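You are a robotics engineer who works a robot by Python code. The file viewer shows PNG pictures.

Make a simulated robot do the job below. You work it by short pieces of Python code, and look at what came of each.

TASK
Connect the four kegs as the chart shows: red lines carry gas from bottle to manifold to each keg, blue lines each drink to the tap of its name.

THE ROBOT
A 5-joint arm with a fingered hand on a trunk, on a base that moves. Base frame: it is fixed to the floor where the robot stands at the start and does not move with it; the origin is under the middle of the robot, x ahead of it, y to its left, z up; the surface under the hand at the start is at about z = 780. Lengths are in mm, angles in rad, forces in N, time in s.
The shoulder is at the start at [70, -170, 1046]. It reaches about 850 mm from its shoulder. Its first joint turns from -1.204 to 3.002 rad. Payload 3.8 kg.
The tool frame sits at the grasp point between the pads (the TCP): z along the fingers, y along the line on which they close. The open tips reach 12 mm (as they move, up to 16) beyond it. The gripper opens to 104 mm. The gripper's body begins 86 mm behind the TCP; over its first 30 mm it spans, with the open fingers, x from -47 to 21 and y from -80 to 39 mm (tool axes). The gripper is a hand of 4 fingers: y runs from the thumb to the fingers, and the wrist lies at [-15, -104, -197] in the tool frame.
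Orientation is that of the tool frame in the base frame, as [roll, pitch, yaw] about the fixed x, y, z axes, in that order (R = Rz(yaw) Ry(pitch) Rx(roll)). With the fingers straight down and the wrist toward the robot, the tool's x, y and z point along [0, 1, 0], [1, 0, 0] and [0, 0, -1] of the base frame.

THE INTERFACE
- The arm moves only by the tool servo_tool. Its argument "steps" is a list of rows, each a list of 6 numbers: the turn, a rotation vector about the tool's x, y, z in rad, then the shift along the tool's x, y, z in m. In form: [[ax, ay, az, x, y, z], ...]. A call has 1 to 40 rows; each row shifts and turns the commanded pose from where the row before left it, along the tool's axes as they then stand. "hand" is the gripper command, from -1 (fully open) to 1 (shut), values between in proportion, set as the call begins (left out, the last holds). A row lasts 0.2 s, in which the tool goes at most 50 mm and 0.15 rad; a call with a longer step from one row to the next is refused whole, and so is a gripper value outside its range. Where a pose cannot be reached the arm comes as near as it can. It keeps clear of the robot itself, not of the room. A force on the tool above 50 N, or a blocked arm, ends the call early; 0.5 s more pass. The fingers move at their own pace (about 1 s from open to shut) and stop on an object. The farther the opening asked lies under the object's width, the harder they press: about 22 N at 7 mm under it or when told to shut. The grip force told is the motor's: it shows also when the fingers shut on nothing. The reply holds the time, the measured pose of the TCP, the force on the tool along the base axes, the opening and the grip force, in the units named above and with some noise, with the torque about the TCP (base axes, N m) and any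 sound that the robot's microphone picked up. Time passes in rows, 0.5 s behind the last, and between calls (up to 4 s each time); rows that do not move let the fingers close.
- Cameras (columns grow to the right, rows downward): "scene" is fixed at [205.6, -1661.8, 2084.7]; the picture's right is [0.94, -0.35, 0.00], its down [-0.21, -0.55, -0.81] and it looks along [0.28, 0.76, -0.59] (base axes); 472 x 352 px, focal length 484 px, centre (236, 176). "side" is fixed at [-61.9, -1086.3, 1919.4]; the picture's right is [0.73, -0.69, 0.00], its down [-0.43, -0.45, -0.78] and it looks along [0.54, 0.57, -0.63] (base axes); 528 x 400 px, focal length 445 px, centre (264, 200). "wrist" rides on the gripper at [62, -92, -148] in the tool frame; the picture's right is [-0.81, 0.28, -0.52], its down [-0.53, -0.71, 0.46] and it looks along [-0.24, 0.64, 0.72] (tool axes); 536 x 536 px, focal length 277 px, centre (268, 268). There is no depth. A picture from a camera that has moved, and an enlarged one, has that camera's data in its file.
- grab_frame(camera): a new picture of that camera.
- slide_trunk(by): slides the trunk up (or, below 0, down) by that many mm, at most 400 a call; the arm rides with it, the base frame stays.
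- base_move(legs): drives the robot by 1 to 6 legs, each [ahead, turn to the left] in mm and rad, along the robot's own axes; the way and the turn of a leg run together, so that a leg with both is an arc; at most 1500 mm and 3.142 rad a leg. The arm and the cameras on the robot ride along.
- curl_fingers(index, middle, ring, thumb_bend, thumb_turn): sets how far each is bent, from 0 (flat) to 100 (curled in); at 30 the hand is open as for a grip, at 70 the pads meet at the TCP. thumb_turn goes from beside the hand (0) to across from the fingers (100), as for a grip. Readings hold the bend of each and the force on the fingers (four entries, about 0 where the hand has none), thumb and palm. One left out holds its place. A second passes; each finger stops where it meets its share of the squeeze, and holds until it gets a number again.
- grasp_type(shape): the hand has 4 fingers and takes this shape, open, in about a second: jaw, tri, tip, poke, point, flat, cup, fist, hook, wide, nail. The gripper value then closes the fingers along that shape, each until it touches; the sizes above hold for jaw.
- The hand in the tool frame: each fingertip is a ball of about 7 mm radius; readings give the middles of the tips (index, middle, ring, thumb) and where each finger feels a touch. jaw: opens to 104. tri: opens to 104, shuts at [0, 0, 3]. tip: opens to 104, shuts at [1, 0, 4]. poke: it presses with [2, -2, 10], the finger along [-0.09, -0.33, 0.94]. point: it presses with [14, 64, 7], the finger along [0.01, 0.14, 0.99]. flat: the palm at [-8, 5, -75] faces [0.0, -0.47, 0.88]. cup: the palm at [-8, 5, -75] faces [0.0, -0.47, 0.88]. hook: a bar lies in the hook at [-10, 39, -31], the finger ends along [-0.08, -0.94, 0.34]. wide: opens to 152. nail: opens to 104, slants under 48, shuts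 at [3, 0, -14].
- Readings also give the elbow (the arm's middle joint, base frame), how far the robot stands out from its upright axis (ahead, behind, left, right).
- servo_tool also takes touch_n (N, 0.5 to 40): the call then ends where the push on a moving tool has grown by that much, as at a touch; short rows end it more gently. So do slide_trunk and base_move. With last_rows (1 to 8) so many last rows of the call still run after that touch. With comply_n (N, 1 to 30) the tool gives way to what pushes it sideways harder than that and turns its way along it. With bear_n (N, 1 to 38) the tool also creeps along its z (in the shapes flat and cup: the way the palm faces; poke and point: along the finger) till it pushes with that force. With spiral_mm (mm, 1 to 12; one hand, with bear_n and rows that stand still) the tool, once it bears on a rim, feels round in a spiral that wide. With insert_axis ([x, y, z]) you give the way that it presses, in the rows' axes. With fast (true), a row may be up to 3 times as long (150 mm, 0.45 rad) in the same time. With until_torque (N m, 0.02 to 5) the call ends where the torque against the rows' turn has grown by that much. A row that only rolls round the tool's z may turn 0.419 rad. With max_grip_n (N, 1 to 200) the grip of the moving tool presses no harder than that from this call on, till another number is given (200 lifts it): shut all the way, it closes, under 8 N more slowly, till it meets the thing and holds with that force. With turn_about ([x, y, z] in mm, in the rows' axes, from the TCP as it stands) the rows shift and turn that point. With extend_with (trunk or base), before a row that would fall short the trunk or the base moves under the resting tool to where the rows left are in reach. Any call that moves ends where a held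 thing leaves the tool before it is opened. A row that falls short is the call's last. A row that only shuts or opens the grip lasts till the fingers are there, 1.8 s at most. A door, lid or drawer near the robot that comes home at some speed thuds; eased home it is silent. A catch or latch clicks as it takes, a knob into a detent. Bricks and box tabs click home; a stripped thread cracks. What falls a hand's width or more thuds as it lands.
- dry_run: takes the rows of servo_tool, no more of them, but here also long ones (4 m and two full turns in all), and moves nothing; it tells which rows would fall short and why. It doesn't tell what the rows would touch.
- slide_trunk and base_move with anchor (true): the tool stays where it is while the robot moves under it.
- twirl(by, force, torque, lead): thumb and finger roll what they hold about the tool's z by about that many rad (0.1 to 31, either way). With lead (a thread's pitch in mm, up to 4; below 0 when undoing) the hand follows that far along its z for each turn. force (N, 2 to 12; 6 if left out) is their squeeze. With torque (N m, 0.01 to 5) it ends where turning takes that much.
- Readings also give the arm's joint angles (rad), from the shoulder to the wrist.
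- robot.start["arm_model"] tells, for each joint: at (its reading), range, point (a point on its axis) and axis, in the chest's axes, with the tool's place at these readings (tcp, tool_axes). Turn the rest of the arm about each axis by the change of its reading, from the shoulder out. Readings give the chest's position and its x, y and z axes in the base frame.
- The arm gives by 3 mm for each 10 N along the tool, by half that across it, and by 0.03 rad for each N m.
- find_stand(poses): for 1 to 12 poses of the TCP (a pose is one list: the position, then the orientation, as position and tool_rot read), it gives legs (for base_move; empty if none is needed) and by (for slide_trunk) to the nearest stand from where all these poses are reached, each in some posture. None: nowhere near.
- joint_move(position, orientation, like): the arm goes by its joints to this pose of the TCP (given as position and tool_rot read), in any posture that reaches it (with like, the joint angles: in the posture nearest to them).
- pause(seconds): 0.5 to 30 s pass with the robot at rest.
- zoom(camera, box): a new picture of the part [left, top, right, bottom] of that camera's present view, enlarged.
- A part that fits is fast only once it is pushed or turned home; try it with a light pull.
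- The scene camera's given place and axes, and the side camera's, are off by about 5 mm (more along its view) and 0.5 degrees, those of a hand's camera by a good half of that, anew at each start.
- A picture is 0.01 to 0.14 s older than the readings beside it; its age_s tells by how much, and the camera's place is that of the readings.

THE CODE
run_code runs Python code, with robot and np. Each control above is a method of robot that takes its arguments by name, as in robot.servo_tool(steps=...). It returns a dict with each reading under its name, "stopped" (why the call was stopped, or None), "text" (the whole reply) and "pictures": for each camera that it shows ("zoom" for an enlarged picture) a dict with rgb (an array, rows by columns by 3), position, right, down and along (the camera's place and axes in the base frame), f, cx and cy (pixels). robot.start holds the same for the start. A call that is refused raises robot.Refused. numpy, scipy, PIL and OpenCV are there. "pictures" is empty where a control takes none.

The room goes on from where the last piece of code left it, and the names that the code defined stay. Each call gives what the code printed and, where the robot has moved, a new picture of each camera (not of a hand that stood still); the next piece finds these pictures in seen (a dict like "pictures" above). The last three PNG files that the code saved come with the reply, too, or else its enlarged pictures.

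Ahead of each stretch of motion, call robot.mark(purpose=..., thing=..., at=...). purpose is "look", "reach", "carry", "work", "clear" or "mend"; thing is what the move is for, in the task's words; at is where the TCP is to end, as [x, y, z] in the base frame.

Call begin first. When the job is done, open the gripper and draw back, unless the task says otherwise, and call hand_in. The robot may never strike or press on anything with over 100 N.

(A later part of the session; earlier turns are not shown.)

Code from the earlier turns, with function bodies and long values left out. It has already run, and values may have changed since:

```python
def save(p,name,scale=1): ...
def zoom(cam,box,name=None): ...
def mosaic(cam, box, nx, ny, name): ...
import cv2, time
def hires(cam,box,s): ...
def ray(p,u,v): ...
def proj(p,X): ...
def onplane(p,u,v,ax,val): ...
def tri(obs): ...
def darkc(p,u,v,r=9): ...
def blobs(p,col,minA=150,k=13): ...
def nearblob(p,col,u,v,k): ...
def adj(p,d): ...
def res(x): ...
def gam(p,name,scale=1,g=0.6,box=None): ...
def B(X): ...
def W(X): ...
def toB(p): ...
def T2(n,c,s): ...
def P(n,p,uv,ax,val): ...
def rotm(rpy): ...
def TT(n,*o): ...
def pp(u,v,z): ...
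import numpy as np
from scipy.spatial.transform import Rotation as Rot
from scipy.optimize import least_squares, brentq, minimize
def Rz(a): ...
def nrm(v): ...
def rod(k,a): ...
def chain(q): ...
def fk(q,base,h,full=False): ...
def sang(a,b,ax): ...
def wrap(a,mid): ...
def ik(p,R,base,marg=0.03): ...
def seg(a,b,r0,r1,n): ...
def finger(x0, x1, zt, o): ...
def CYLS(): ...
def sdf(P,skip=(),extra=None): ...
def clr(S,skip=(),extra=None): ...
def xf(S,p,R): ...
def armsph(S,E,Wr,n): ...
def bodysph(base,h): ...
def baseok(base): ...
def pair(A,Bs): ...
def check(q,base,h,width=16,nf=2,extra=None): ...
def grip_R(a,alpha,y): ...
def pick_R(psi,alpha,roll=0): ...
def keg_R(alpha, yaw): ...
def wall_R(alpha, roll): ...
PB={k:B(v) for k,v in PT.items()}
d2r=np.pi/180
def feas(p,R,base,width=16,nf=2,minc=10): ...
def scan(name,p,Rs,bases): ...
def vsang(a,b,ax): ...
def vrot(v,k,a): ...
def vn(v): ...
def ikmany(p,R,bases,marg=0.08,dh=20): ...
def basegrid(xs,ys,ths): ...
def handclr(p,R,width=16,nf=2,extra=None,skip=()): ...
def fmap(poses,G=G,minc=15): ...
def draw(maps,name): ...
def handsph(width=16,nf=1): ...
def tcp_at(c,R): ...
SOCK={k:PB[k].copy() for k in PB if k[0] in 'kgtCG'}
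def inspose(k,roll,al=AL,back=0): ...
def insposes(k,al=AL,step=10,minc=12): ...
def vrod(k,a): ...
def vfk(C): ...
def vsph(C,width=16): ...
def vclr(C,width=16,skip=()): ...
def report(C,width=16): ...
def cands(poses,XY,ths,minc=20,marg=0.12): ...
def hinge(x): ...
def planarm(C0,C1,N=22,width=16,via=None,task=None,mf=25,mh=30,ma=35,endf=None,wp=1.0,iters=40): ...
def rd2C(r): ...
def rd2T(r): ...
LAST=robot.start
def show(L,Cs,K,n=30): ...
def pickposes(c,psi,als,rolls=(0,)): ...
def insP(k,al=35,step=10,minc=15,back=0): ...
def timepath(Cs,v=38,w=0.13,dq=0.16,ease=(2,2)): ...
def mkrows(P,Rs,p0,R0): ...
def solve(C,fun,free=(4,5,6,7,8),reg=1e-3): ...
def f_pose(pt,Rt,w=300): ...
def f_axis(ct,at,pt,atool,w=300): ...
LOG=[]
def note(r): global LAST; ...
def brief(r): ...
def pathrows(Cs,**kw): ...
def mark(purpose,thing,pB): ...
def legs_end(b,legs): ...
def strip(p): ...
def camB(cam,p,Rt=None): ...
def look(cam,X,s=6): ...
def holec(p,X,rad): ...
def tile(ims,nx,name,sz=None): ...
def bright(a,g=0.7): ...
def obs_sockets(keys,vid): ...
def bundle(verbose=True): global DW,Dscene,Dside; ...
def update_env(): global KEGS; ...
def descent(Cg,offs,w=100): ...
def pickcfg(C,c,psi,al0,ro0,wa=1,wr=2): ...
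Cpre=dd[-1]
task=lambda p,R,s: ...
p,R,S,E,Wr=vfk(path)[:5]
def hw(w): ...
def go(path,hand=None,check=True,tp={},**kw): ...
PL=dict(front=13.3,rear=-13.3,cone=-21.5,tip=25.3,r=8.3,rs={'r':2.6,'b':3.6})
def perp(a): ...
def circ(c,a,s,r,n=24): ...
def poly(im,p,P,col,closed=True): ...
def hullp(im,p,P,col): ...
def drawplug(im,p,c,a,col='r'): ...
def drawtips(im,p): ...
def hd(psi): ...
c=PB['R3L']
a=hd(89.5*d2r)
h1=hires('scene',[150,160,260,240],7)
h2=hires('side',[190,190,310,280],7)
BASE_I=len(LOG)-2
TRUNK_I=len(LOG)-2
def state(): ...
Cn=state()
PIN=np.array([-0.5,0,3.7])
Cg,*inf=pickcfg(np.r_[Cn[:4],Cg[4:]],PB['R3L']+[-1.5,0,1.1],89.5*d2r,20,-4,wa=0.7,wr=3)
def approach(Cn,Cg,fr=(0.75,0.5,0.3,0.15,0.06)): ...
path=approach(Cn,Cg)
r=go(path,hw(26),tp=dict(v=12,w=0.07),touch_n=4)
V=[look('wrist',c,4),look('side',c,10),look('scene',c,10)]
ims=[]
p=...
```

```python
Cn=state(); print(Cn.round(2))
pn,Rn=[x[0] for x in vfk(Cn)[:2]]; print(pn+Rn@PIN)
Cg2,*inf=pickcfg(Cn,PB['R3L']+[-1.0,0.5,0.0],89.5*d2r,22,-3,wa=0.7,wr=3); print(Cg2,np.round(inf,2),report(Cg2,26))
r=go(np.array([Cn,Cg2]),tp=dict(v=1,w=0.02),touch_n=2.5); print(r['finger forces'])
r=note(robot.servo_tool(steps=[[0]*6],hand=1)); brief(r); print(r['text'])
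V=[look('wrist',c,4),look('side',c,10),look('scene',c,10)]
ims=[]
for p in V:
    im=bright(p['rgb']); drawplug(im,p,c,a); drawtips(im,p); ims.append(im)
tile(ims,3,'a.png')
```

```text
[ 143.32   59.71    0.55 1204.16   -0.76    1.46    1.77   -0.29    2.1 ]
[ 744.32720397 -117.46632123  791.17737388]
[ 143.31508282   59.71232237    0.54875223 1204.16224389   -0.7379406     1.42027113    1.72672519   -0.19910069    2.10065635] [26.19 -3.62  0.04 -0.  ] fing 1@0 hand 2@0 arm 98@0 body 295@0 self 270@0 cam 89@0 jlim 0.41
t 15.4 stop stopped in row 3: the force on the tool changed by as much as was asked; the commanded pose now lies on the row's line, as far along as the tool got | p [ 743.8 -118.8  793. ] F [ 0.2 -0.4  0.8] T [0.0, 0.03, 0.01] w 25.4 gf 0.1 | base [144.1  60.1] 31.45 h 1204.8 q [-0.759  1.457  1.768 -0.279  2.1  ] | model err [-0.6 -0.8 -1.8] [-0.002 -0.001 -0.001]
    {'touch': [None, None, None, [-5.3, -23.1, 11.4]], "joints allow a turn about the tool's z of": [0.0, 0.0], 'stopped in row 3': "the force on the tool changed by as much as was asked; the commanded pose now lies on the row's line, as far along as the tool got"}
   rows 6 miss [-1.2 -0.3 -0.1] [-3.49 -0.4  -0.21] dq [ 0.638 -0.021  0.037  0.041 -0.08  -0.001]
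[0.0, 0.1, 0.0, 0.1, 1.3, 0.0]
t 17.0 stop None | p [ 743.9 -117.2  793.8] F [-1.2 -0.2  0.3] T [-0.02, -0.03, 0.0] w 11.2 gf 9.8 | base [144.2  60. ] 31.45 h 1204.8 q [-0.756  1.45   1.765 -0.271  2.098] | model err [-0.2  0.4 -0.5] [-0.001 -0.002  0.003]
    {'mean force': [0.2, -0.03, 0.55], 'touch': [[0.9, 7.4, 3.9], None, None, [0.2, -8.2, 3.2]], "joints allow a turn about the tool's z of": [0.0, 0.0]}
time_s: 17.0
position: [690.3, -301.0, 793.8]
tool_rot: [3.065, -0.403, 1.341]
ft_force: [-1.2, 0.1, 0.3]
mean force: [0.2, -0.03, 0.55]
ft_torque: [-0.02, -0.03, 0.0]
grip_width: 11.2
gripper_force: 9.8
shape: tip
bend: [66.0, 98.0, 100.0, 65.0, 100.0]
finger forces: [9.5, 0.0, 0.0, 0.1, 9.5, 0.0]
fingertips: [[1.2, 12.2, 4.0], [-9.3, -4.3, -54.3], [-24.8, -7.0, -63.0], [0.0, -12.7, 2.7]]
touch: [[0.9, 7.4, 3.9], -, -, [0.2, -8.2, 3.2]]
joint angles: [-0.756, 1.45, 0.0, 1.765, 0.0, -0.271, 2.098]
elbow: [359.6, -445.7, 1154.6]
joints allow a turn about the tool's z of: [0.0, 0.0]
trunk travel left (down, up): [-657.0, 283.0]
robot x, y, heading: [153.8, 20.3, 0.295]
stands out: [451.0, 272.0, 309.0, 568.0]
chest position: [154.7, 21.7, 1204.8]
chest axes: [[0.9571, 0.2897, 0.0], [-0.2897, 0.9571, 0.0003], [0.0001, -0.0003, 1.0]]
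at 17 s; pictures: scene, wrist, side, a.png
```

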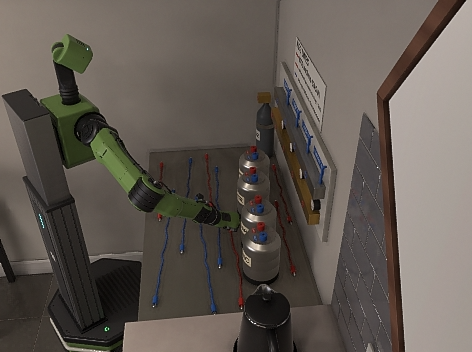

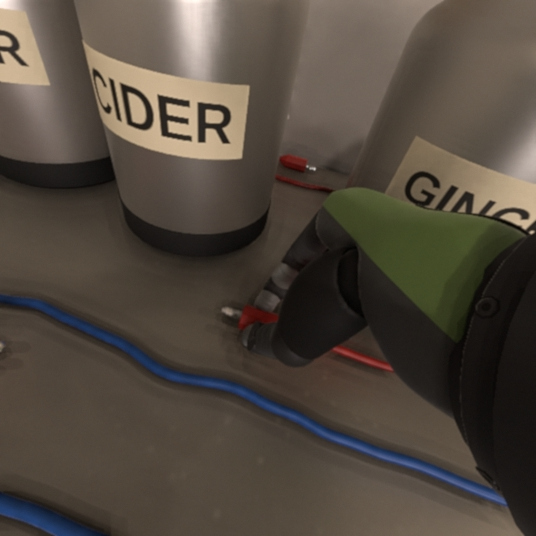

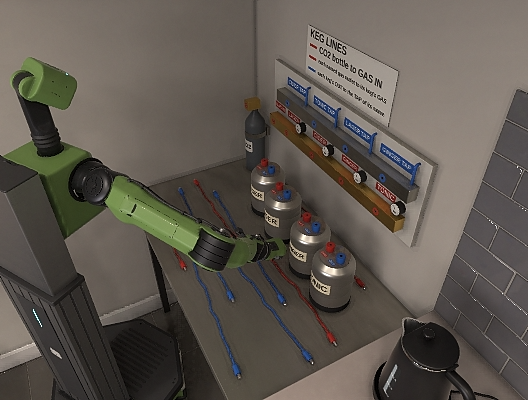

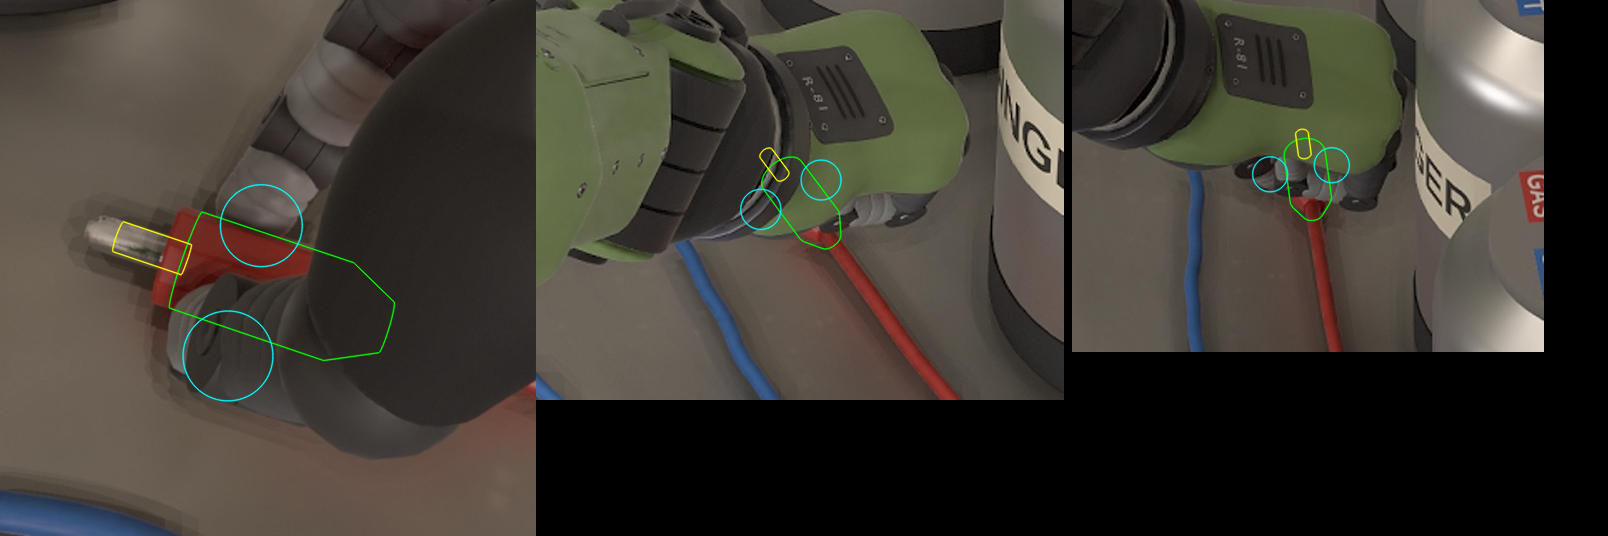

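```python
Cn=state(); pn,Rn=[x[0] for x in vfk(Cn)[:2]]
AT=Rn.T@hd(89.5*d2r); print(AT,np.degrees(np.arctan2(AT[2],AT[0])))
CT=np.array([0.5,-0.4,3.5])+AT*2.5   # plug centre in the tool
DOWN=np.array([0,0,-1.])
def axcfg(C,c,a): return solve(C,f_axis(np.array(c,float),np.array(a,float),CT,AT))
def yawof(C): R=vfk(C)[1][0]; return np.degrees(np.arctan2(-R[0,1],R[1,1]))
seed=np.r_[Cn[:4],-0.43,1.46,1.18,1.05,-0.14]
for c_ in ([843.6,-184.6,1005],[843.6,-184.6,1030],[800,-150,1060],[720,-90,1100],[700,-80,1150],[700,-80,1200]):
    C,e=axcfg(seed,c_,DOWN); print(c_,C[4:].round(2),round(e,2),'yaw',round(yawof(C)),report(C))
Chi,e=axcfg(seed,[715,-90,1130],DOWN)
path,cost=planarm(Cn,Chi,N=22,mf=40,mh=45)
p,R,S,E,Wr=vfk(path)[:5]; print(report(path)); print(np.c_[p,R@AT*100,R[:,:,2]*100,path[:,4:]*100].round().astype(int)[::2])
```

```text
[0.91886989 0.00099742 0.39455941] 23.23851069397707
[843.6, -184.6, 1005] [-0.43  1.57  0.99  1.29 -0.03] 0.0 yaw 35 fing 28@0 hand 20@0 arm 77@0 body 295@0 self 275@0 cam 89@0 jlim 0.72
[843.6, -184.6, 1030] [-0.41  1.61  0.96  1.35 -0.  ] 0.0 yaw 37 fing 53@0 hand 40@0 arm 100@0 body 295@0 self 273@0 cam 89@0 jlim 0.66
[800, -150, 1060] [-0.43  1.69  0.99  1.57 -0.06] 0.0 yaw 53 fing 85@0 hand 68@0 arm 128@0 body 295@0 self 270@0 cam 89@0 jlim 0.44
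[720, -90, 1100] [-0.47  1.85  1.15  1.83 -0.2 ] 0.0 yaw 81 fing 148@0 hand 112@0 arm 127@0 body 295@0 self 262@0 cam 89@0 jlim 0.18
[700, -80, 1150] [-0.37  1.9   1.19  1.92 -0.13] 0.0 yaw 88 fing 198@0 hand 144@0 arm 131@0 body 295@0 self 259@0 cam 89@0 jlim 0.08
[700, -80, 1200] [-1.02  2.38  0.57  2.65 -0.93] 0.0 yaw 126 fing 167@0 hand 52@0 arm 61@0 body 295@0 self 232@0 cam 89@0 jlim -0.64
fing 2@1 hand 6@0 arm 64@10 body 295@0 self 261@21 cam 89@0 jlim 0.12
[[ 743 -118  794    1  100    0    7   39  -92  -76  145  176  -27  210]
 [ 740 -115  797  -43   84  -32    9   14  -99  -77  152  175  -13  158]
 [ 733 -102  806  -69   54  -48   18    9  -98  -78  157  170   12  119]
 [ 721  -84  824  -79   28  -55   23   18  -96  -77  161  165   40   93]
 [ 714  -67  854  -78    9  -62   26   31  -92  -75  164  160   66   74]
 [ 712  -58  891  -72   -3  -69   26   44  -86  -71  167  154   89   58]
 [ 713  -57  931  -63  -10  -77   25   56  -79  -66  170  147  111   45]
 [ 715  -61  975  -51  -13  -85   23   67  -71  -61  174  139  131   32]
 [ 716  -68 1019  -37  -13  -92   21   76  -62  -55  178  132  150   19]
 [ 716  -77 1065  -23  -10  -97   17   83  -53  -50  181  125  167    6]
 [ 715  -87 1111   -8   -4 -100   13   89  -44  -44  185  118  182   -8]]
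at 17 s; pictures: none, as the robot has not moved
```

```python
def funnel(C,d,end,L=70,k=0.4,g=0.008,frac=0.3,pt=None,w=4):
    """near this end of a path keep within a cone about direction d and turn little"""
    p0,R0_=[x[0] for x in vfk(C)[:2]]; pt=PIN if pt is None else pt; c0=p0+R0_@pt; d=nrm(d)
    def f(p,R,s):
        s=s if end==0 else 1-s; v=p+R@pt-c0; ax=v@d; lat=np.linalg.norm(v-ax[:,None]*d,axis=1)
        ang=Rot.from_matrix(R@R0_.T).magnitude(); on=(s<frac)*1.0; ex=hinge(ax-L)
        return np.c_[w*on*hinge(lat-k*ax-4*ex-0.5),w*100*on*hinge(ang-g*ax-0.02*ex-0.03)]
    return f
def tasks(*fs): return lambda p,R,s:np.hstack([f(p,R,s) for f in fs])
path,cost=planarm(Cn,Chi,N=26,mf=40,mh=45,task=funnel(Cn,[-0.25,0,1],0,L=60))
p,R,S,E,Wr=vfk(path)[:5]; print(report(path)); print(np.c_[p,R@AT*100,R[:,:,2]*100,path[:,4:]*100].round().astype(int))
```

```text
fing 2@0 hand 5@4 arm 64@11 body 295@0 self 261@25 cam 70@11 jlim 0.12
[[ 743 -118  794    1  100    0    7   39  -92  -76  145  176  -27  210]
 [ 743 -118  794    2  100   -1    7   38  -92  -76  145  178  -30  210]
 [ 743 -118  794    2  100   -2    8   37  -92  -76  146  178  -31  210]
 [ 743 -119  794    1  100   -2    7   37  -93  -76  146  178  -30  210]
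 [ 742 -117  794   -4  100   -1    4   39  -92  -77  147  175  -23  208]
 [ 735 -106  800  -17   99    4   -3   43  -90  -77  149  170   -5  205]
 [ 719  -86  819  -38   92   15  -15   51  -85  -76  151  163   25  199]
 [ 700  -65  852  -60   77   22  -25   54  -80  -73  154  158   54  188]
 [ 686  -54  877  -76   62   21  -29   54  -79  -70  155  156   72  175]
 [ 679  -49  897  -87   48   14  -29   54  -79  -67  157  155   85  161]
 [ 676  -46  914  -93   36    4  -26   54  -80  -64  158  153   95  148]
 [ 676  -46  929  -97   25   -7  -21   54  -81  -62  160  152  104  135]
 [ 678  -46  943  -97   16  -18  -17   55  -82  -60  162  150  111  122]
 [ 681  -47  957  -95    8  -29  -12   57  -82  -58  164  148  118  110]
 [ 685  -49  970  -92    2  -40   -7   59  -81  -56  166  146  124   99]
 [ 688  -51  984  -87   -3  -50   -3   61  -79  -54  168  144  130   88]
 [ 692  -54  998  -81   -8  -59    1   64  -77  -53  170  142  137   78]
 [ 695  -57 1012  -74  -11  -67    4   67  -74  -51  172  139  143   68]
 [ 699  -61 1026  -66  -13  -74    7   70  -71  -49  174  137  149   57]
 [ 702  -64 1041  -57  -14  -81    9   73  -68  -48  176  134  155   47]
 [ 705  -69 1056  -48  -14  -87   11   76  -64  -47  178  131  161   37]
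 [ 707  -73 1071  -39  -13  -91   12   80  -59  -45  180  128  167   27]
 [ 709  -78 1086  -29  -11  -95   12   83  -55  -44  182  125  172   17]
 [ 711  -83 1102  -19   -8  -98   12   86  -50  -43  184  122  178    6]
 [ 713  -88 1118  -10   -4  -99   12   89  -45  -42  185  118  183   -4]
 [ 714  -93 1134    0    0 -100   11   91  -39  -41  187  115  189  -15]]
at 17 s; pictures: none, as the robot has not moved
```

```python
from scipy.ndimage import gaussian_filter1d
def arclen(Cs,v=38,w=0.13,dq=0.16):
    p,R=vfk(Cs)[:2]; dr=Rot.from_matrix(np.einsum('nji,njk->nik',R[:-1],R[1:])).magnitude()
    return np.r_[0,np.cumsum(np.max([np.linalg.norm(np.diff(p,axis=0),axis=1)/v,dr/w,np.abs(np.diff(Cs[:,4:],axis=0)).max(1)/dq],0)+1e-6)]
def join(*parts,sig=0.8):
    Cs=np.vstack([np.atleast_2d(x) for x in parts]); L=arclen(Cs); n=max(int(L[-1]*4),8); t=np.linspace(0,L[-1],n)
    Cf=np.array([np.interp(t,L,Cs[:,j]) for j in range(9)]).T
    pad=np.vstack([2*Cf[0]-Cf[:0:-1],Cf,2*Cf[-1]-Cf[-2::-1]])
    return gaussian_filter1d(pad,sig/(t[1]-t[0]),axis=0,mode='nearest')[n-1:2*n-1]
def pp(path,k=8):
    p,R,S,E,Wr=vfk(path)[:5]; ii=np.unique(np.linspace(0,len(path)-1,k).round().astype(int))
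    print(report(path),'rows',len(timepath(path))-1); print(np.c_[ii,(p+R@CT)[ii],(R@AT*100)[ii],(R[:,:,2]*100)[ii],path[ii,4:]*100].round().astype(int))
up=descent(Cn,[np.array([-0.25*z,0,z]) for z in (5,10,20,30,45)])
mid,cost=planarm(up[-1],Chi,N=20,mf=50,mh=55)
path=join(Cn,up,mid); pp(path,16)
```

```text
fing 2@0 hand 6@0 arm 88@87 body 295@0 self 261@121 cam 89@10 jlim 0.12 rows 32
[[   0  743 -113  791    1  100    0    7   39  -92  -76  145  176  -27  210]
 [   8  741 -113  802   12   98  -14   13   25  -96  -81  156  192  -59  220]
 [  16  735 -111  824   22   95  -23   22   14  -97  -80  158  207  -90  218]
 [  24  716  -90  835   10   94  -32   21    7  -97  -78  159  217  -97  203]
 [  32  699  -62  837  -13   91  -39   18    4  -98  -77  161  220  -87  183]
 [  40  692  -37  840  -36   83  -43   17    4  -98  -76  163  219  -69  164]
 [  48  691  -17  845  -55   70  -46   19    6  -98  -74  165  214  -48  146]
 [  56  694   -1  854  -68   54  -49   21   11  -97  -71  167  207  -23  129]
 [  65  701    9  872  -77   34  -53   23   20  -95  -68  170  196    8  111]
 [  73  708   11  895  -79   17  -59   25   30  -92  -64  172  185   37   95]
 [  81  713    5  924  -75    2  -66   26   41  -88  -61  175  173   65   79]
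 [  89  717   -6  958  -66   -9  -75   26   52  -81  -57  177  162   93   62]
 [  97  719  -22  997  -52  -15  -84   24   64  -73  -53  180  150  119   44]
 [ 105  720  -42 1038  -36  -15  -92   21   74  -63  -49  182  139  144   26]
 [ 113  719  -65 1083  -18  -10  -98   17   84  -52  -45  185  127  167    6]
 [ 121  715  -90 1130    0    0 -100   11   91  -39  -41  187  115  189  -15]]
at 17 s; pictures: none, as the robot has not moved
```

```python
def slide(by,**kw):
    global TRUNK_I
    r=note(robot.slide_trunk(by=float(by),**kw)); TRUNK_I=len(LOG)-1; brief(r); return r
mark('carry','red line for the GINGER keg',vfk(Cn)[0][0]+[0,0,190])
r=slide(190); print(r['finger forces'],r['fingertips'],r.get('touch'))
h1=hires('scene',[180,150,280,320],5); gam(h1,'b.png'); h2=hires('side',[230,170,350,350],5); gam(h2,'c.png')
p,R=rd2T(LAST); v=look('wrist',p+R@CT,4); im=bright(v['rgb']); drawplug(im,v,p+R@CT,R@AT); drawtips(im,v); tile([im],1,'a.png')
```

```text
t 19.9 stop None | p [ 743.7 -118.7  982.3] F [-0.4  0.2 -0.7] T [0.0, 0.01, -0.01] w 11.6 gf 10.0 | base [144.5  59.9] 31.45 h 1393.2 q [-0.756  1.452  1.765 -0.272  2.1  ] | model err [-1.2 -0.9 -0.8] [-0.001 -0.002  0.003]
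    {'touch': [[0.5, 8.7, 4.3], None, None, [0.2, -8.1, 2.8]]}
[8.6, 0.0, 0.0, 0.0, 8.6, 0.0] [[1.2, 12.2, 4.0], [-8.7, -3.0, -59.2], [-24.4, -3.6, -64.6], [0.0, -12.7, 2.7]] [[0.5, 8.7, 4.3], None, None, [0.2, -8.1, 2.8]]
at 21 s; pictures: scene, wrist, side, b.png, c.png, a.png
```

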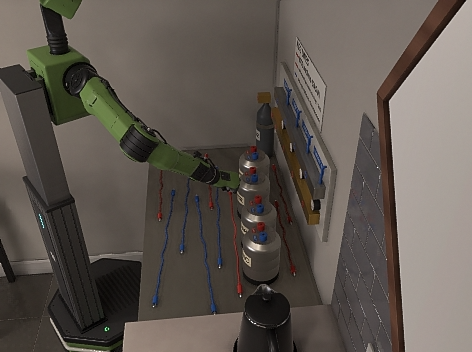

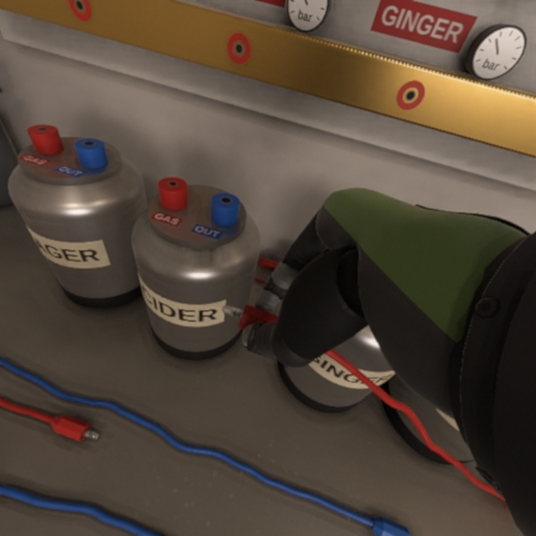

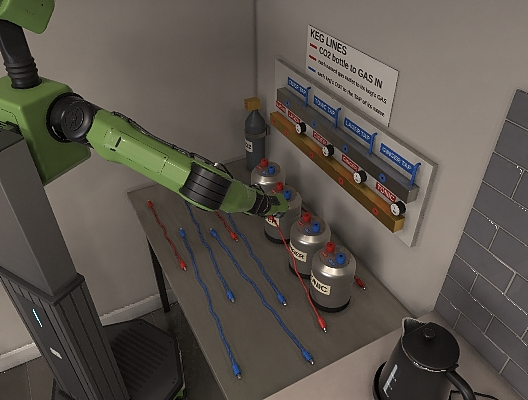

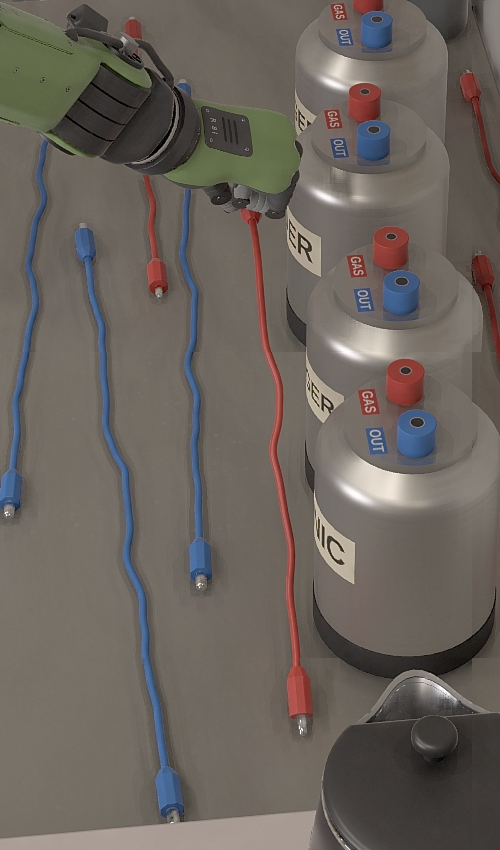

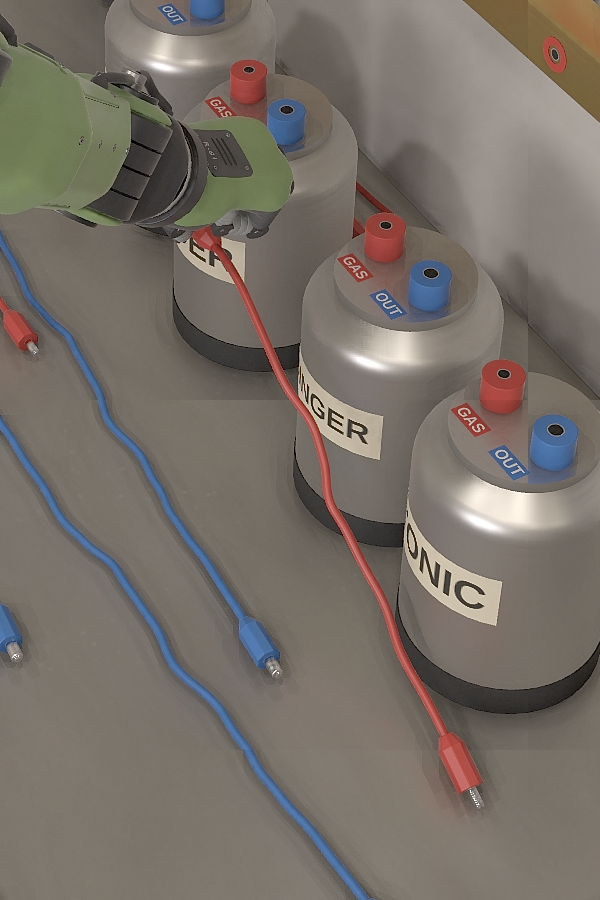

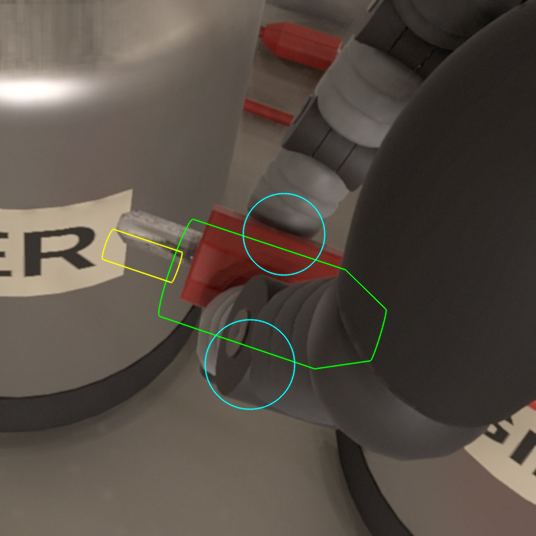

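```python
from scipy.ndimage import map_coordinates, distance_transform_edt
def cmask(p,col):
    a=cv2.GaussianBlur(p['rgb'],(0,0),0.7).astype(float); R,G,Bl=a[...,0],a[...,1],a[...,2]
    return ((R>1.75*G)&(R>1.75*Bl)&(R>30)) if col=='r' else ((Bl>1.4*R)&(Bl>1.12*G)&(Bl>30))
def resamp(P,n):
    P=np.array(P,float); L=np.r_[0,np.cumsum(np.linalg.norm(np.diff(P,axis=0),axis=1))]; t=np.linspace(0,L[-1],n); return np.array([np.interp(t,L,P[:,j]) for j in range(3)]).T
def fithose(views,col,P0,n=26,fix=(0,),ws=0.25):
    P=resamp(P0,n); Ds=[]
    for v in views:
        m=cmask(v,col); Ds.append(cv2.GaussianBlur((distance_transform_edt(~m)-distance_transform_edt(m)).astype(np.float32),(0,0),1.2))
    for cap in (25,10,5):
        def f(x):
            X=x.reshape(-1,3); Xm=np.vstack([X,(X[1:]+X[:-1])/2]); r=[]
            for v,Dm in zip(views,Ds):
                uv=proj(v,Xm)-0.5; d=(map_coordinates(Dm,[uv[:,1],uv[:,0]],order=1,mode='nearest'))*np.linalg.norm(Xm-v['position'],axis=1)/v['f']+3
                r.append(cap*np.tanh(hinge(d)/cap))
            l=np.linalg.norm(np.diff(X,axis=0),axis=1); r.append(l-l.mean()); r.append(ws*np.diff(X,2,axis=0).ravel())
            for i in fix: r.append(2*(X[i]-resamp(P0,n)[i]))
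            return np.concatenate(r)
        P=least_squares(f,P.ravel(),diff_step=None,max_nfev=40).x.reshape(-1,3)
    return P
vs=[camB('scene',h1),camB('side',h2)]
e,err=tri([(vs[0],300,690),(vs[1],457,762)]); print(e,err)
s0,err=tri([(vs[0],254,222),(vs[1],218,250)]); print(s0,err,p+R@(CT-AT*21.5))
e1,err=tri([(vs[0],297,668),(vs[1],444,737)])
H=fithose(vs,'r',[s0,e1],fix=(0,-1)); print(H.round(),np.linalg.norm(np.diff(H,axis=0),axis=1).sum())
```

```text
[ 747.63375834 -434.59607746  796.58141257] [np.float64(0.8281789444855797), np.float64(0.828178944485698)]
[ 747.13293489 -137.97371909  976.30019295] [np.float64(0.9269808399076152), np.float64(0.9269808399075408)] [ 743.37701631 -135.85593392  979.28539408]
[[ 747. -138.  976.]
 [ 747. -151.  973.]
 [ 747. -164.  969.]
 [ 747. -177.  964.]
 [ 746. -189.  957.]
 [ 746. -200.  949.]
 [ 746. -210.  940.]
 [ 747. -220.  931.]
 [ 750. -231.  923.]
 [ 753. -242.  916.]
 [ 754. -253.  908.]
 [ 753. -263.  900.]
 [ 749. -273.  891.]
 [ 746. -283.  882.]
 [ 747. -293.  873.]
 [ 749. -303.  865.]
 [ 750. -313.  856.]
 [ 752. -323.  848.]
 [ 753. -334.  841.]
 [ 752. -346.  834.]
 [ 750. -358.  829.]
 [ 748. -370.  824.]
 [ 748. -383.  819.]
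 [ 748. -396.  814.]
 [ 748. -408.  809.]
 [ 747. -420.  803.]] 337.1118704209839
at 21 s; pictures: none, as the robot has not moved
```

```python
def shoot(th0,par,L=337,n=40,th_init=None):
    """planar rod: th = angle below the horizontal. par: w, W, N, F (all over EI)"""
    w,Wp,N,F=par; ds=L/n; th=np.full(n+1,th0) if th_init is None else th_init.copy()
    for it in range(4000):
        x=np.r_[0,np.cumsum(np.cos(th[:-1]))*ds]; z=-np.r_[0,np.cumsum(np.sin(th[:-1]))*ds]
        e=np.array([np.cos(th[-1]),-np.sin(th[-1])]); cp=np.array([x[-1],z[-1]])+21*e; ct=np.array([x[-1],z[-1]])+38*e+8*np.array([e[1],-e[0]])
        xm=(x[1:]+x[:-1])/2; S1=np.r_[np.cumsum(xm[::-1])[::-1],0]; cnt=np.arange(n,-1,-1)
        M=w*ds*(S1-cnt*x)+Wp*(cp[0]-x)-N*(ct[0]-x)-F*(z-ct[1])
        k=M*ds; k[0]*=0.5; k[-1]*=0.5; new=th0+np.cumsum(k)
        if np.abs(new-th).max()<1e-6: break
        th+=0.04*(new-th)
    return x,z,th,ct
Hx=-(H[:,1]-H[0,1]); Hz=H[:,2]-H[0,2]
from scipy.optimize import fsolve
def f(x):
    xx,zz,th,ct=shoot(x[0],x[1:]*[1e-7,1e-5,1e-5,1e-5],n=25); return np.r_[xx-Hx,zz-Hz,3*(ct[1]+H[0,2]-781),(x[0]-0.12)*30]
for x0 in ([0.1,3,10,10,5],[0.1,10,10,20,15]):
    s=least_squares(f,x0,bounds=([-1,0,0,0,-50],[1,100,200,200,200]),max_nfev=40); print(s.x.round(2),s.cost)
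    par=s.x[1:]*[1e-7,1e-5,0,0]
    for th0,ti in ((0,None),(-np.pi/2,np.linspace(-np.pi/2,1.3,41))):
        xx,zz,th,ct=shoot(th0,par,th_init=ti); print(np.c_[xx,zz,th/d2r][::5].round().T)
```

```text
[ 0.13  4.72  0.    3.82 -0.09] 47.61195996242178
Traceback (most recent call last):
  File "code33", line 22, in <module>
    xx,zz,th,ct=shoot(th0,par,th_init=ti); print(np.c_[xx,zz,th/d2r][::5].round().T)
                ~~~~~^^^^^^^^^^^^^^^^^^^^
  File "code33", line 12, in shoot
    th+=0.04*(new-th)
numpy._core._exceptions._UFuncOutputCastingError: Cannot cast ufunc 'add' output from dtype('float64') to dtype('int64') with casting rule 'same_kind'
at 21 s; pictures: none, as the robot has not moved
```

```python
for ratio in (0,50,120,250):   # plug weight in mm of hose
    def f(x):
        xx,zz,th,ct=shoot(x[0],[x[1]*1e-7,x[1]*1e-7*ratio,x[2]*1e-5,x[3]*1e-5],n=25); return np.r_[xx-Hx,zz-Hz,3*(ct[1]+H[0,2]-781),(x[0]-0.12)*30]
    s=least_squares(f,[0.13,4.7,4+ratio*0.047,0],bounds=([-1,0,0,-50],[1,100,200,200]),max_nfev=30); print(ratio,s.x.round(2),round(s.cost))
    par=[s.x[1]*1e-7,s.x[1]*1e-7*ratio,0,0]
    for th0,ti in ((0.,None),(-np.pi/2,np.linspace(-np.pi/2,1.3,41))):
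        xx,zz,th,ct=shoot(th0,par,th_init=ti); print(np.c_[xx,zz,th/d2r][::5].round().T)
```

```text
0 [ 0.13  4.72  3.82 -0.09] 48
[[   0.   40.   71.   94.  111.  125.  137.  149.  160.]
 [  -0.  -12.  -40.  -75. -114. -153. -194. -234. -275.]
 [   4.   34.   52.   63.   69.   73.   74.   75.   75.]]
[[  0.  16.  54.  96. 133. 166. 196. 224. 252.]
 [ -0.  38.  55.  50.  31.   4. -26. -57. -89.]
 [-85. -39.  -4.  20.  35.  43.  47.  49.  49.]]
50 [0.13 4.65 5.39 0.79] 49
[[   0.   39.   69.   89.  103.  114.  122.  129.  135.]
 [  -0.  -13.  -43.  -80. -119. -160. -202. -243. -285.]
 [   4.   37.   56.   67.   74.   78.   80.   81.   81.]]
[[   0.   19.   59.   98.  130.  154.  174.  192.  208.]
 [  -0.   36.   47.   33.    5.  -29.  -66. -104. -143.]
 [ -84.  -32.    8.   34.   50.   59.   65.   67.   68.]]
120 [0.13 4.52 7.56 1.77] 51
[[   0.   39.   67.   85.   96.  104.  109.  113.  117.]
 [  -0.  -14.  -46.  -84. -124. -166. -207. -249. -291.]
 [   5.   40.   60.   71.   78.   82.   84.   85.   85.]]
[[   0.   20.   61.   98.  124.  142.  156.  166.  175.]
 [  -0.   35.   40.   19.  -13.  -51.  -91. -132. -173.]
 [ -84.  -25.   17.   44.   60.   69.   74.   77.   78.]]
250 [ 0.14  4.23 11.38  2.94] 54
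[[   0.   38.   64.   79.   87.   93.   96.   98.  100.]
 [  -0.  -16.  -49.  -88. -129. -171. -213. -255. -297.]
 [   5.   43.   64.   75.   81.   85.   87.   87.   88.]]
[[   0.   23.   64.   96.  116.  129.  137.  142.  147.]
 [  -0.   33.   31.    5.  -32.  -72. -114. -155. -197.]
 [ -83.  -17.   28.   54.   69.   77.   82.   84.   85.]]
at 21 s; pictures: none, as the robot has not moved
```

```python
p,R=rd2T(LAST); v=look('wrist',p+R@(CT+AT*8),6.5)
im=cv2.resize(bright(v['rgb']),None,fx=2,fy=2,interpolation=cv2.INTER_CUBIC); tile([im],1,'a.png')
ims=obs_sockets(['gL','gC','gG','kLg','kLo','kCg','kCo'],'w2'); tile(ims,7,'b.png')
bundle(); update_env()
```

```text
gL [ 1.4 -2.2]; gC [ 1.3 -1.4]; gG [ 1.2 -1.2]; kLg [ 1.4 -1.9]; kLo [ 1.2 -1.7]; kCg [ 1.1 -1.3]; kCo [ 1.1 -1.2]; cost 5.262705906974949 274 DW [-2.7663  2.022   2.4518 -0.005   0.0012  0.0019] +- [1.8385 2.0778 2.0619 0.0026 0.0016 0.0025] z [ 991.7 1083.9 1203.5  789.6]
[[ 0.1575 -0.1402  0.2008  0.0009 -0.0009 -0.0008]
 [-0.012   0.0976 -0.1967 -0.      0.0004  0.0005]
 [-0.0802  0.0323 -0.0792 -0.0006  0.0002  0.0001]]
{'CO2': [926.5, 408.1, 1091.1], 'GASIN': [965.7, 253.1, 1083.9], 'gL': [965.4, 153.5, 1083.8], 'gC': [965.0, -15.8, 1083.8], 'gG': [964.5, -185.2, 1083.8], 'gT': [964.0, -354.6, 1083.9], 'tC': [965.0, 153.4, 1203.5], 'tT': [964.6, -15.9, 1203.5], 'tL': [964.1, -185.2, 1203.5], 'tG': [963.7, -354.6, 1203.5], 'kLg': [874.4, 153.3, 991.7], 'kLo': [874.3, 101.6, 991.7], 'kCg': [849.8, -1.0, 991.7], 'kCo': [849.7, -52.9, 991.7], 'kGg': [843.6, -186.4, 991.7], 'kGo': [843.4, -238.2, 991.7], 'kTg': [831.9, -333.0, 991.7], 'kTo': [831.8, -384.8, 991.6]}
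at 21 s; pictures: a.png, b.png
```

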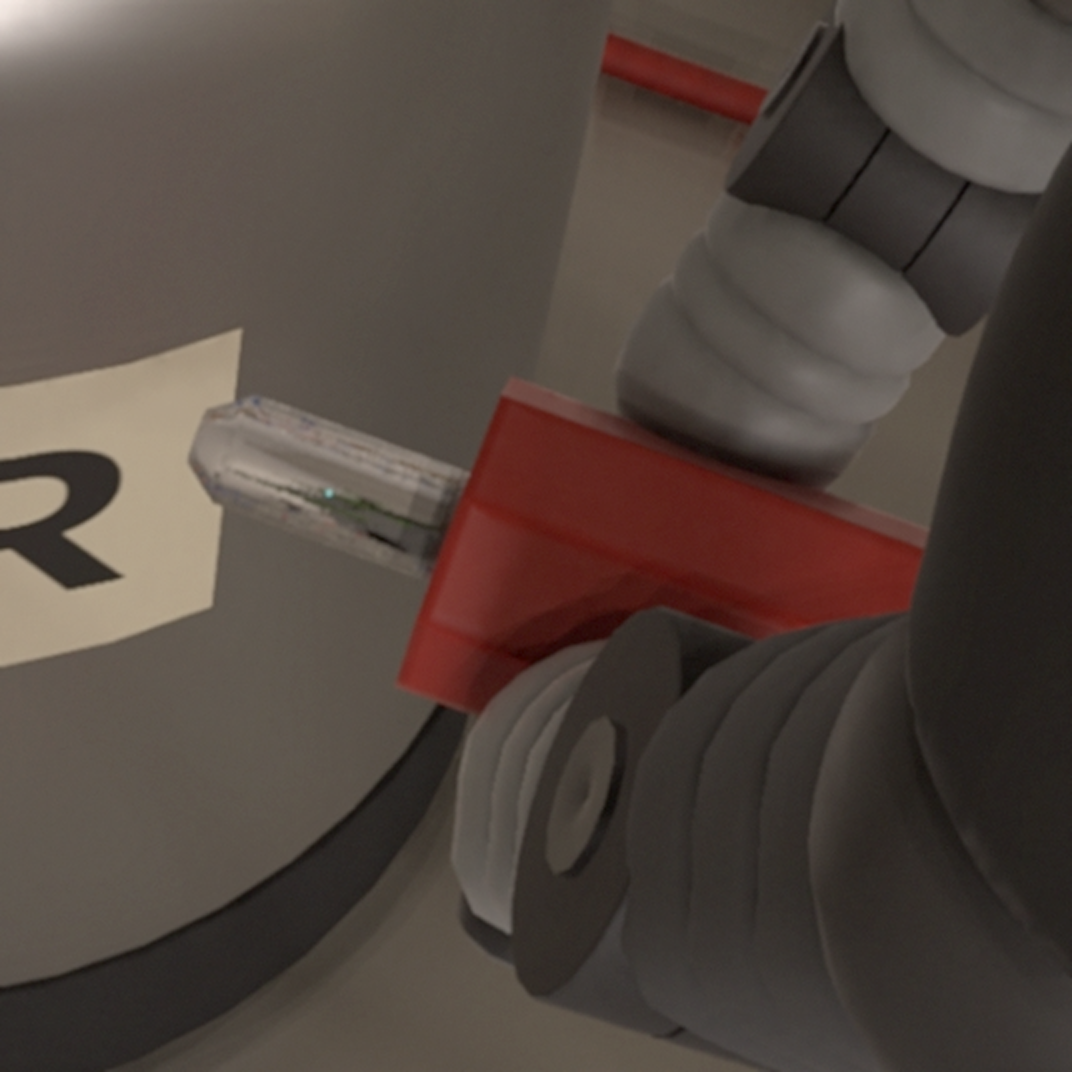

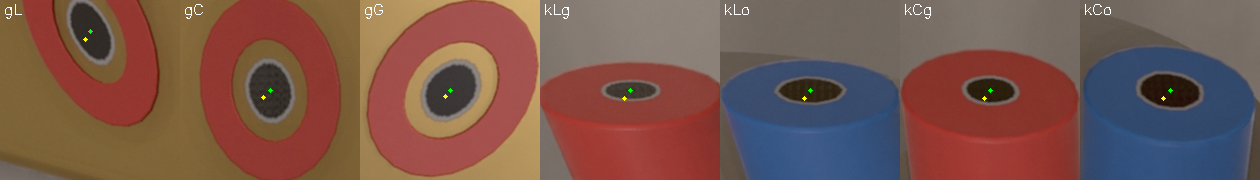

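```python
RV=8.66; FRONT=13.3; TIP=27.3; RS={'r':2.8,'b':3.8}
def frame(a,ref):
    a=nrm(a); u=nrm(ref-(ref@a)*a); return a,u,np.cross(a,u)
def plugedges(c,a,u,w,roll,col,cam,rear=-13.3):
    """sample points P with tangents T and weights on the edges seen from cam"""
    t=roll+np.pi/8+np.arange(8)*np.pi/4; Vx=RV*(np.cos(t)[:,None]*u+np.sin(t)[:,None]*w); Nf=(Vx+np.roll(Vx,-1,0))/2
    vis=((cam-c-Nf)*Nf).sum(1)>0; fv=(cam-c)@a>FRONT; P=[];T=[];Wt=[]
    for i in range(8):
        v0,v1=vis[i-1],vis[i]
        if v0 or v1:
            for s in np.linspace(FRONT-1.5,rear+1.5,9): P.append(c+Vx[i]+s*a);T.append(a);Wt.append(1.0 if v0!=v1 else 0.5)
        if vis[i] or (fv and False):
            e=Vx[(i+1)%8]-Vx[i]
            for s in (0.2,0.5,0.8): P.append(c+Vx[i]+s*e+FRONT*a);T.append(nrm(e));Wt.append(1.0)
    side=nrm(np.cross(a,cam-c))
    for sg in (1,-1):
        for s in np.linspace(FRONT+4,TIP-3,6): P.append(c+s*a+sg*RS[col]*side);T.append(a);Wt.append(0.7)
    return np.array(P),np.array(T),np.array(Wt)
def gradimg(v):
    if 'g' not in v:
        a=cv2.GaussianBlur(np.sqrt(v['rgb'].astype(np.float32)),(0,0),1.0)
        v['g']=(cv2.Sobel(a,cv2.CV_32F,1,0)/8,cv2.Sobel(a,cv2.CV_32F,0,1)/8)
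    return v['g']
def occluded(P,cam,wrist):
    pt,R=rd2T(LAST); F,Hh=handsph(max(LAST['grip_width'],0)); S=xf(np.vstack([F,Hh[:-2]]) if not wrist else F,pt,R)
    d=P-cam; L=np.linalg.norm(d,axis=1); d=d/L[:,None]; t=(S[None,:,:3]-cam)[0]@d.T; t=t.T
    dist=np.linalg.norm(cam+t[:,:,None]*d[:,None]-S[None,:,:3],axis=2)
    return ((dist<S[None,:,3]+(1.5 if wrist else 0))&(t<L[:,None]-3)).any(1)
def fitplug(views,col,c0,a0,roll0=0,ref=None,prior=None,search=(3,1.5,0.8,0.5),init=None):
    ref=rd2T(LAST)[1][:,1] if ref is None else ref
    a0,u0,w0=frame(a0,ref)
    def pose(x):
        a,u,w=frame(a0+x[3]*u0+x[4]*w0,u0); return c0+x[0]*a0+x[1]*u0+x[2]*w0,a,u,w,roll0+x[5]
    x=np.zeros(6) if init is None else np.array(init,float)
    for sr in search:
        c,a,u,w,ro=pose(x); obs=[]
        for v in views:
            P,T,Wt=plugedges(c,a,u,w,ro,col,v['position']); wr=np.linalg.norm(v['position']-c)<400
            k=~occluded(P,v['position'],wr); P,T,Wt=P[k],T[k],Wt[k]
            if not len(P): continue
            uv=proj(v,P); tt=proj(v,P+0.1*T)-uv; tt/=np.linalg.norm(tt,axis=1)[:,None]; nn=np.c_[-tt[:,1],tt[:,0]]
            sc=v['f']/((c-v['position'])@v['along']); d=np.linspace(-sr,sr,41)*sc*(1 if wr else 1.3); gx,gy=gradimg(v); G=0
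            for al in (-0.5,0,0.5):
                Q=uv[:,None]+d[None,:,None]*nn[:,None]+al*sc*tt[:,None]-0.5
                G=G+np.stack([map_coordinates(gx[...,ch],[Q[...,1],Q[...,0]],order=1)*nn[:,:1]+map_coordinates(gy[...,ch],[Q[...,1],Q[...,0]],order=1)*nn[:,1:] for ch in range(3)],-1)/3
            G=np.linalg.norm(G,axis=-1)*np.exp(-0.5*(d/d[-1])**2); j=G.argmax(1); gm=G.max(1)
            Wt=Wt*np.clip(gm/0.12,0,1)*((j>0)&(j<40))/(0.15 if wr else 0.5)
            loc=np.c_[(P-c)@a,(P-c)@u,(P-c)@w]; cr,sr_=np.cos(ro),np.sin(ro)
            obs.append((v,loc,ro,uv+d[j][:,None]*nn,nn,Wt/sc,np.hypot(loc[:,1],loc[:,2])>6))
        def f(x):
            c,a,u,w,ro=pose(x); r=[]
            for v,loc,ro0,q,nn,Wt,body in obs:
                dl=(ro-ro0)*body; y=loc[:,1]*np.cos(dl)-loc[:,2]*np.sin(dl); z=loc[:,1]*np.sin(dl)+loc[:,2]*np.cos(dl)
                P=c+loc[:,:1]*a+y[:,None]*u+z[:,None]*w; e=((proj(v,P)-q)*nn).sum(1)*Wt; r.append(np.sign(e)*np.sqrt(4*np.log1p(e*e/4))*0.5)
            r.append(x/np.array([6,0.6,5,0.05,0.3,0.15] if prior is None else prior))
            return np.concatenate(r)
        s=least_squares(f,x,x_scale=[1,1,1,.05,.05,.05]); x=s.x
    sd=np.sqrt(np.diag(np.linalg.inv(s.jac.T@s.jac)))
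    return pose(x),x,sd,s.cost/len(s.fun)
def drawfit(im,v,ps,col,k=1):
    c,a,u,w,ro=ps; P,T,Wt=plugedges(c,a,u,w,ro,col,v['position']); oc=occluded(P,v['position'],np.linalg.norm(v['position']-c)<400)
    for X,o in zip(proj(v,P),oc):
        if not o: cv2.circle(im,(int((X[0]*k-0.5)*16),int((X[1]*k-0.5)*16)),16,(0,255,0),-1,cv2.LINE_AA,4)
    X=proj(v,c+TIP*a); cv2.circle(im,(int((X[0]*k-0.5)*16),int((X[1]*k-0.5)*16)),32,(255,255,0),-1,cv2.LINE_AA,4)
def coarse(v,col,c0,a0):
    """brute force over slide, side shift and pivot, by the colour mask and edges"""
    ref=rd2T(LAST)[1][:,1]; a0,u0,w0=frame(a0,ref); gx,gy=gradimg(v); best=[]
    P,T,Wt=plugedges(c0,a0,u0,w0,0,col,v['position']); k=~occluded(P,v['position'],True)&(Wt>0.6); P,T=P[k],T[k]
    gx2=cv2.GaussianBlur(gx,(0,0),2.5); gy2=cv2.GaussianBlur(gy,(0,0),2.5); m=cv2.GaussianBlur(cmask(v,col).astype(np.float32),(0,0),2)
    inside=np.array([c0+s*a0+t*nrm(np.cross(a0,v['position']-c0)) for s in (12,8,4) for t in (-7,-3,0,3,7)]); inside=inside[~occluded(inside,v['position'],True)]
    H_,W_=m.shape
    for an in np.arange(-0.4,0.41,0.03):
        M=rod(u0,an); Pr=(P-c0)@M.T+c0; Ir=(inside-c0)@M.T+c0; uv=proj(v,Pr); tt=proj(v,Pr+0.1*T@M.T)-uv; tt/=np.linalg.norm(tt,axis=1)[:,None]; nn=np.c_[-tt[:,1],tt[:,0]]
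        S,Z=np.meshgrid(np.arange(-8,8.1,0.4),np.arange(-6,6.1,0.5)); off=S.ravel()[:,None]*a0+Z.ravel()[:,None]*w0
        q=np.round(proj(v,Pr[None]+off[:,None])-0.5).astype(int); qx=np.clip(q[...,0],0,W_-1); qy=np.clip(q[...,1],0,H_-1)
        g=np.minimum(np.linalg.norm(gx2[qy,qx]*nn[None,:,:1]+gy2[qy,qx]*nn[None,:,1:],axis=-1),0.25).mean(1)/0.25
        q=np.round(proj(v,Ir[None]+off[:,None])-0.5).astype(int); g=g+0.5*m[np.clip(q[...,1],0,H_-1),np.clip(q[...,0],0,W_-1)].mean(1)
        j=g.argmax(); best.append((g[j],S.ravel()[j],Z.ravel()[j],an))
    g,s,z,an=max(best); return c0+s*a0+z*w0,rod(u0,an)@a0
def inhand(col,views=None,name='a.png',ymid=None,cz=True,extra=()):
    global CT,AT,ROLL
    p,R=rd2T(LAST); v=look('wrist',p+R@(CT+AT*10),5)
    ft=LAST['fingertips']; ym=(ft[0][1]+ft[3][1])/2 if ymid is None else ymid
    c0=CT.copy(); c0[1]=ym; a0=AT.copy(); a0[1]=0; a0=nrm(a0)
    c0,a0=coarse(v,col,p+R@c0,R@a0) if cz else (p+R@c0,R@a0)
    vs=[v]+[look(cm,c0+a0*12,12) for cm in extra]
    ps,x,sd,cost=min([fitplug(vs,col,c0,a0,ro,search=(1.5,1,0.6,0.4)) for ro in (-0.2,0,0.2)],key=lambda o:o[3])
    CT=R.T@(ps[0]-p); AT=R.T@ps[1]; ROLL=ps[4]
    print('plug in hand: c',CT.round(1),'slant %.1f yaw %.1f roll %.0f'%(np.degrees(np.arctan2(AT[2],AT[0])),np.degrees(np.arcsin(AT[1])),ROLL/d2r),'tip',(CT+TIP*AT).round(1),'sd',sd.round(2),'cost',round(cost,2))
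    ims=[]
    for v_ in vs:
        im=bright(v_['rgb']); drawfit(im,v_,ps,col); ims.append(im)
    if name: tile(ims,3,name)
    return vs,ps,ims
vs,ps,ims=inhand('r')
```

```text
plug in hand: c [ 0.8 -0.1 -0.9] slant 19.3 yaw -0.5 roll 4 tip [26.6 -0.4  8.2] sd [0.17 0.57 0.96 0.02 0.03 0.03] cost 0.03
at 21 s; pictures: a.png
```

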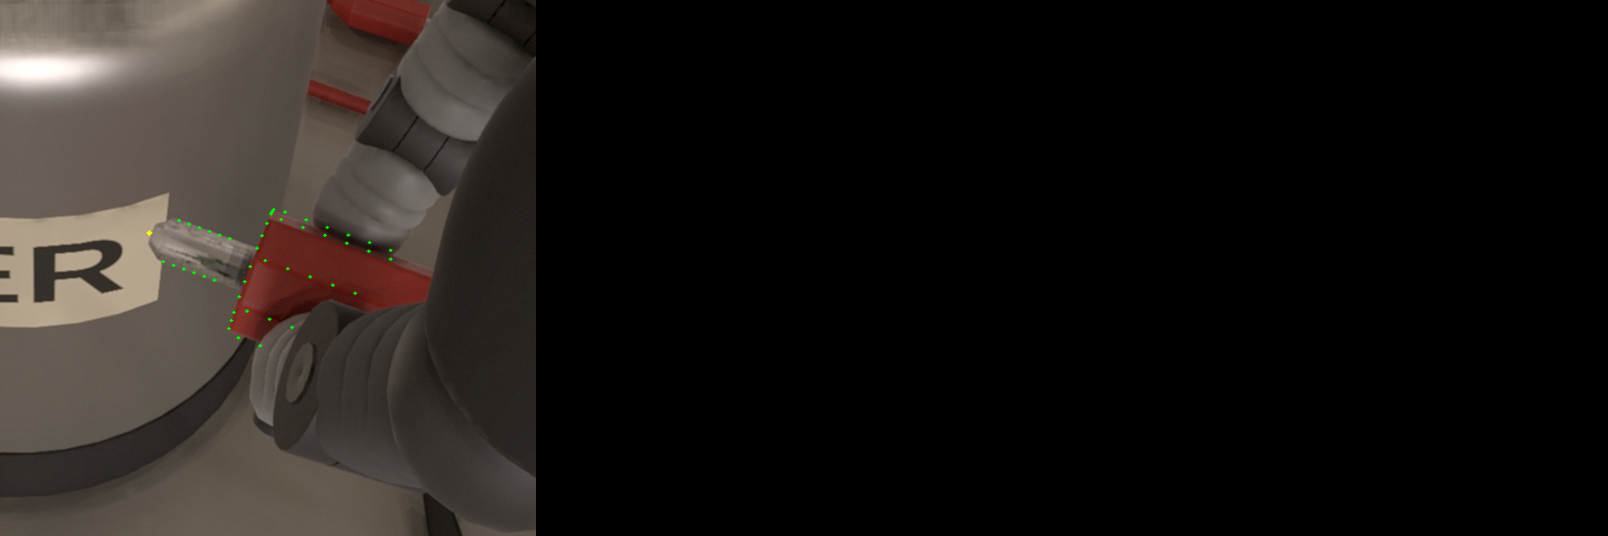

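```python
Cn=state(); print(Cn.round(2))
XW=np.array([1.,0,0]); XW=nrm([1,-0.0028,0])
def sockaxis(k): return DOWN if k[0]=='k' else XW
def inscfg(C,k,gap):
    """tip 'gap' mm before the socket's face (below 0: inside)"""
    a=sockaxis(k); return solve(C,f_axis(SOCK[k]-a*(gap+TIP),a,CT,AT))
def rollof(C): R=vfk(C)[1][0]; return np.degrees(np.arctan2(-R[2,1],-R[1,1]))
def listins(k,base,hs=None,step=5,minc=0):
    al=np.arctan2(AT[2],AT[0])/d2r
    L,Cs,K=cands(insP(k,al,step,minc),[base[:2]],[base[2]],minc=15,marg=0.1)
    for l,C in zip(L,Cs):
        C1,e=inscfg(C,k,-14); C2,e2=inscfg(C1,k,25)
        ro=(yawof if k[0]=='k' else rollof)
        print(l,round(C[3]),C1[4:].round(2),'turn over 39 mm: %.1f'%(ro(C2)-ro(C1)),round(e+e2,1),report(C1))
listins('gG',Cn,minc=-20)
```

```text
[ 143.66   59.64    0.55 1392.57   -0.76    1.45    1.76   -0.27    2.1 ]
15 1280 [ 1.04  0.77  0.9  -1.76  1.65] turn over 39 mm: -7.2 0.0 fing 5@0 hand 6@0 arm 67@0 body 295@0 self 232@0 cam 89@0 jlim 0.25
20 1223 [ 1.2   0.79  0.84 -1.83  1.59] turn over 39 mm: -8.3 0.0 fing 5@0 hand 16@0 arm 69@0 body 295@0 self 241@0 cam 89@0 jlim 0.18
25 1187 [ 1.34  0.79  0.75 -1.85  1.55] turn over 39 mm: -9.6 0.0 fing 5@0 hand 16@0 arm 71@0 body 294@0 self 247@0 cam 89@0 jlim 0.16
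30 1161 [ 1.47  0.8   0.63 -1.84  1.53] turn over 39 mm: -11.2 0.0 fing 5@0 hand 16@0 arm 72@0 body 272@0 self 244@0 cam 89@0 jlim 0.17
35 1144 [ 1.6   0.81  0.49 -1.81  1.52] turn over 39 mm: -13.8 0.0 fing 5@0 hand 16@0 arm 73@0 body 257@0 self 242@0 cam 89@0 jlim 0.20
40 1137 [ 1.71  0.82  0.34 -1.76  1.51] turn over 39 mm: -17.2 0.5 fing 5@0 hand 17@0 arm 73@0 body 250@0 self 240@0 cam 89@0 jlim 0.25
45 1146 [ 1.79  0.84  0.17 -1.66  1.51] turn over 39 mm: 17.9 0.0 fing 5@0 hand 7@0 arm 71@0 body 259@0 self 239@0 cam 89@0 jlim 0.13
at 21 s; pictures: none, as the robot has not moved
```

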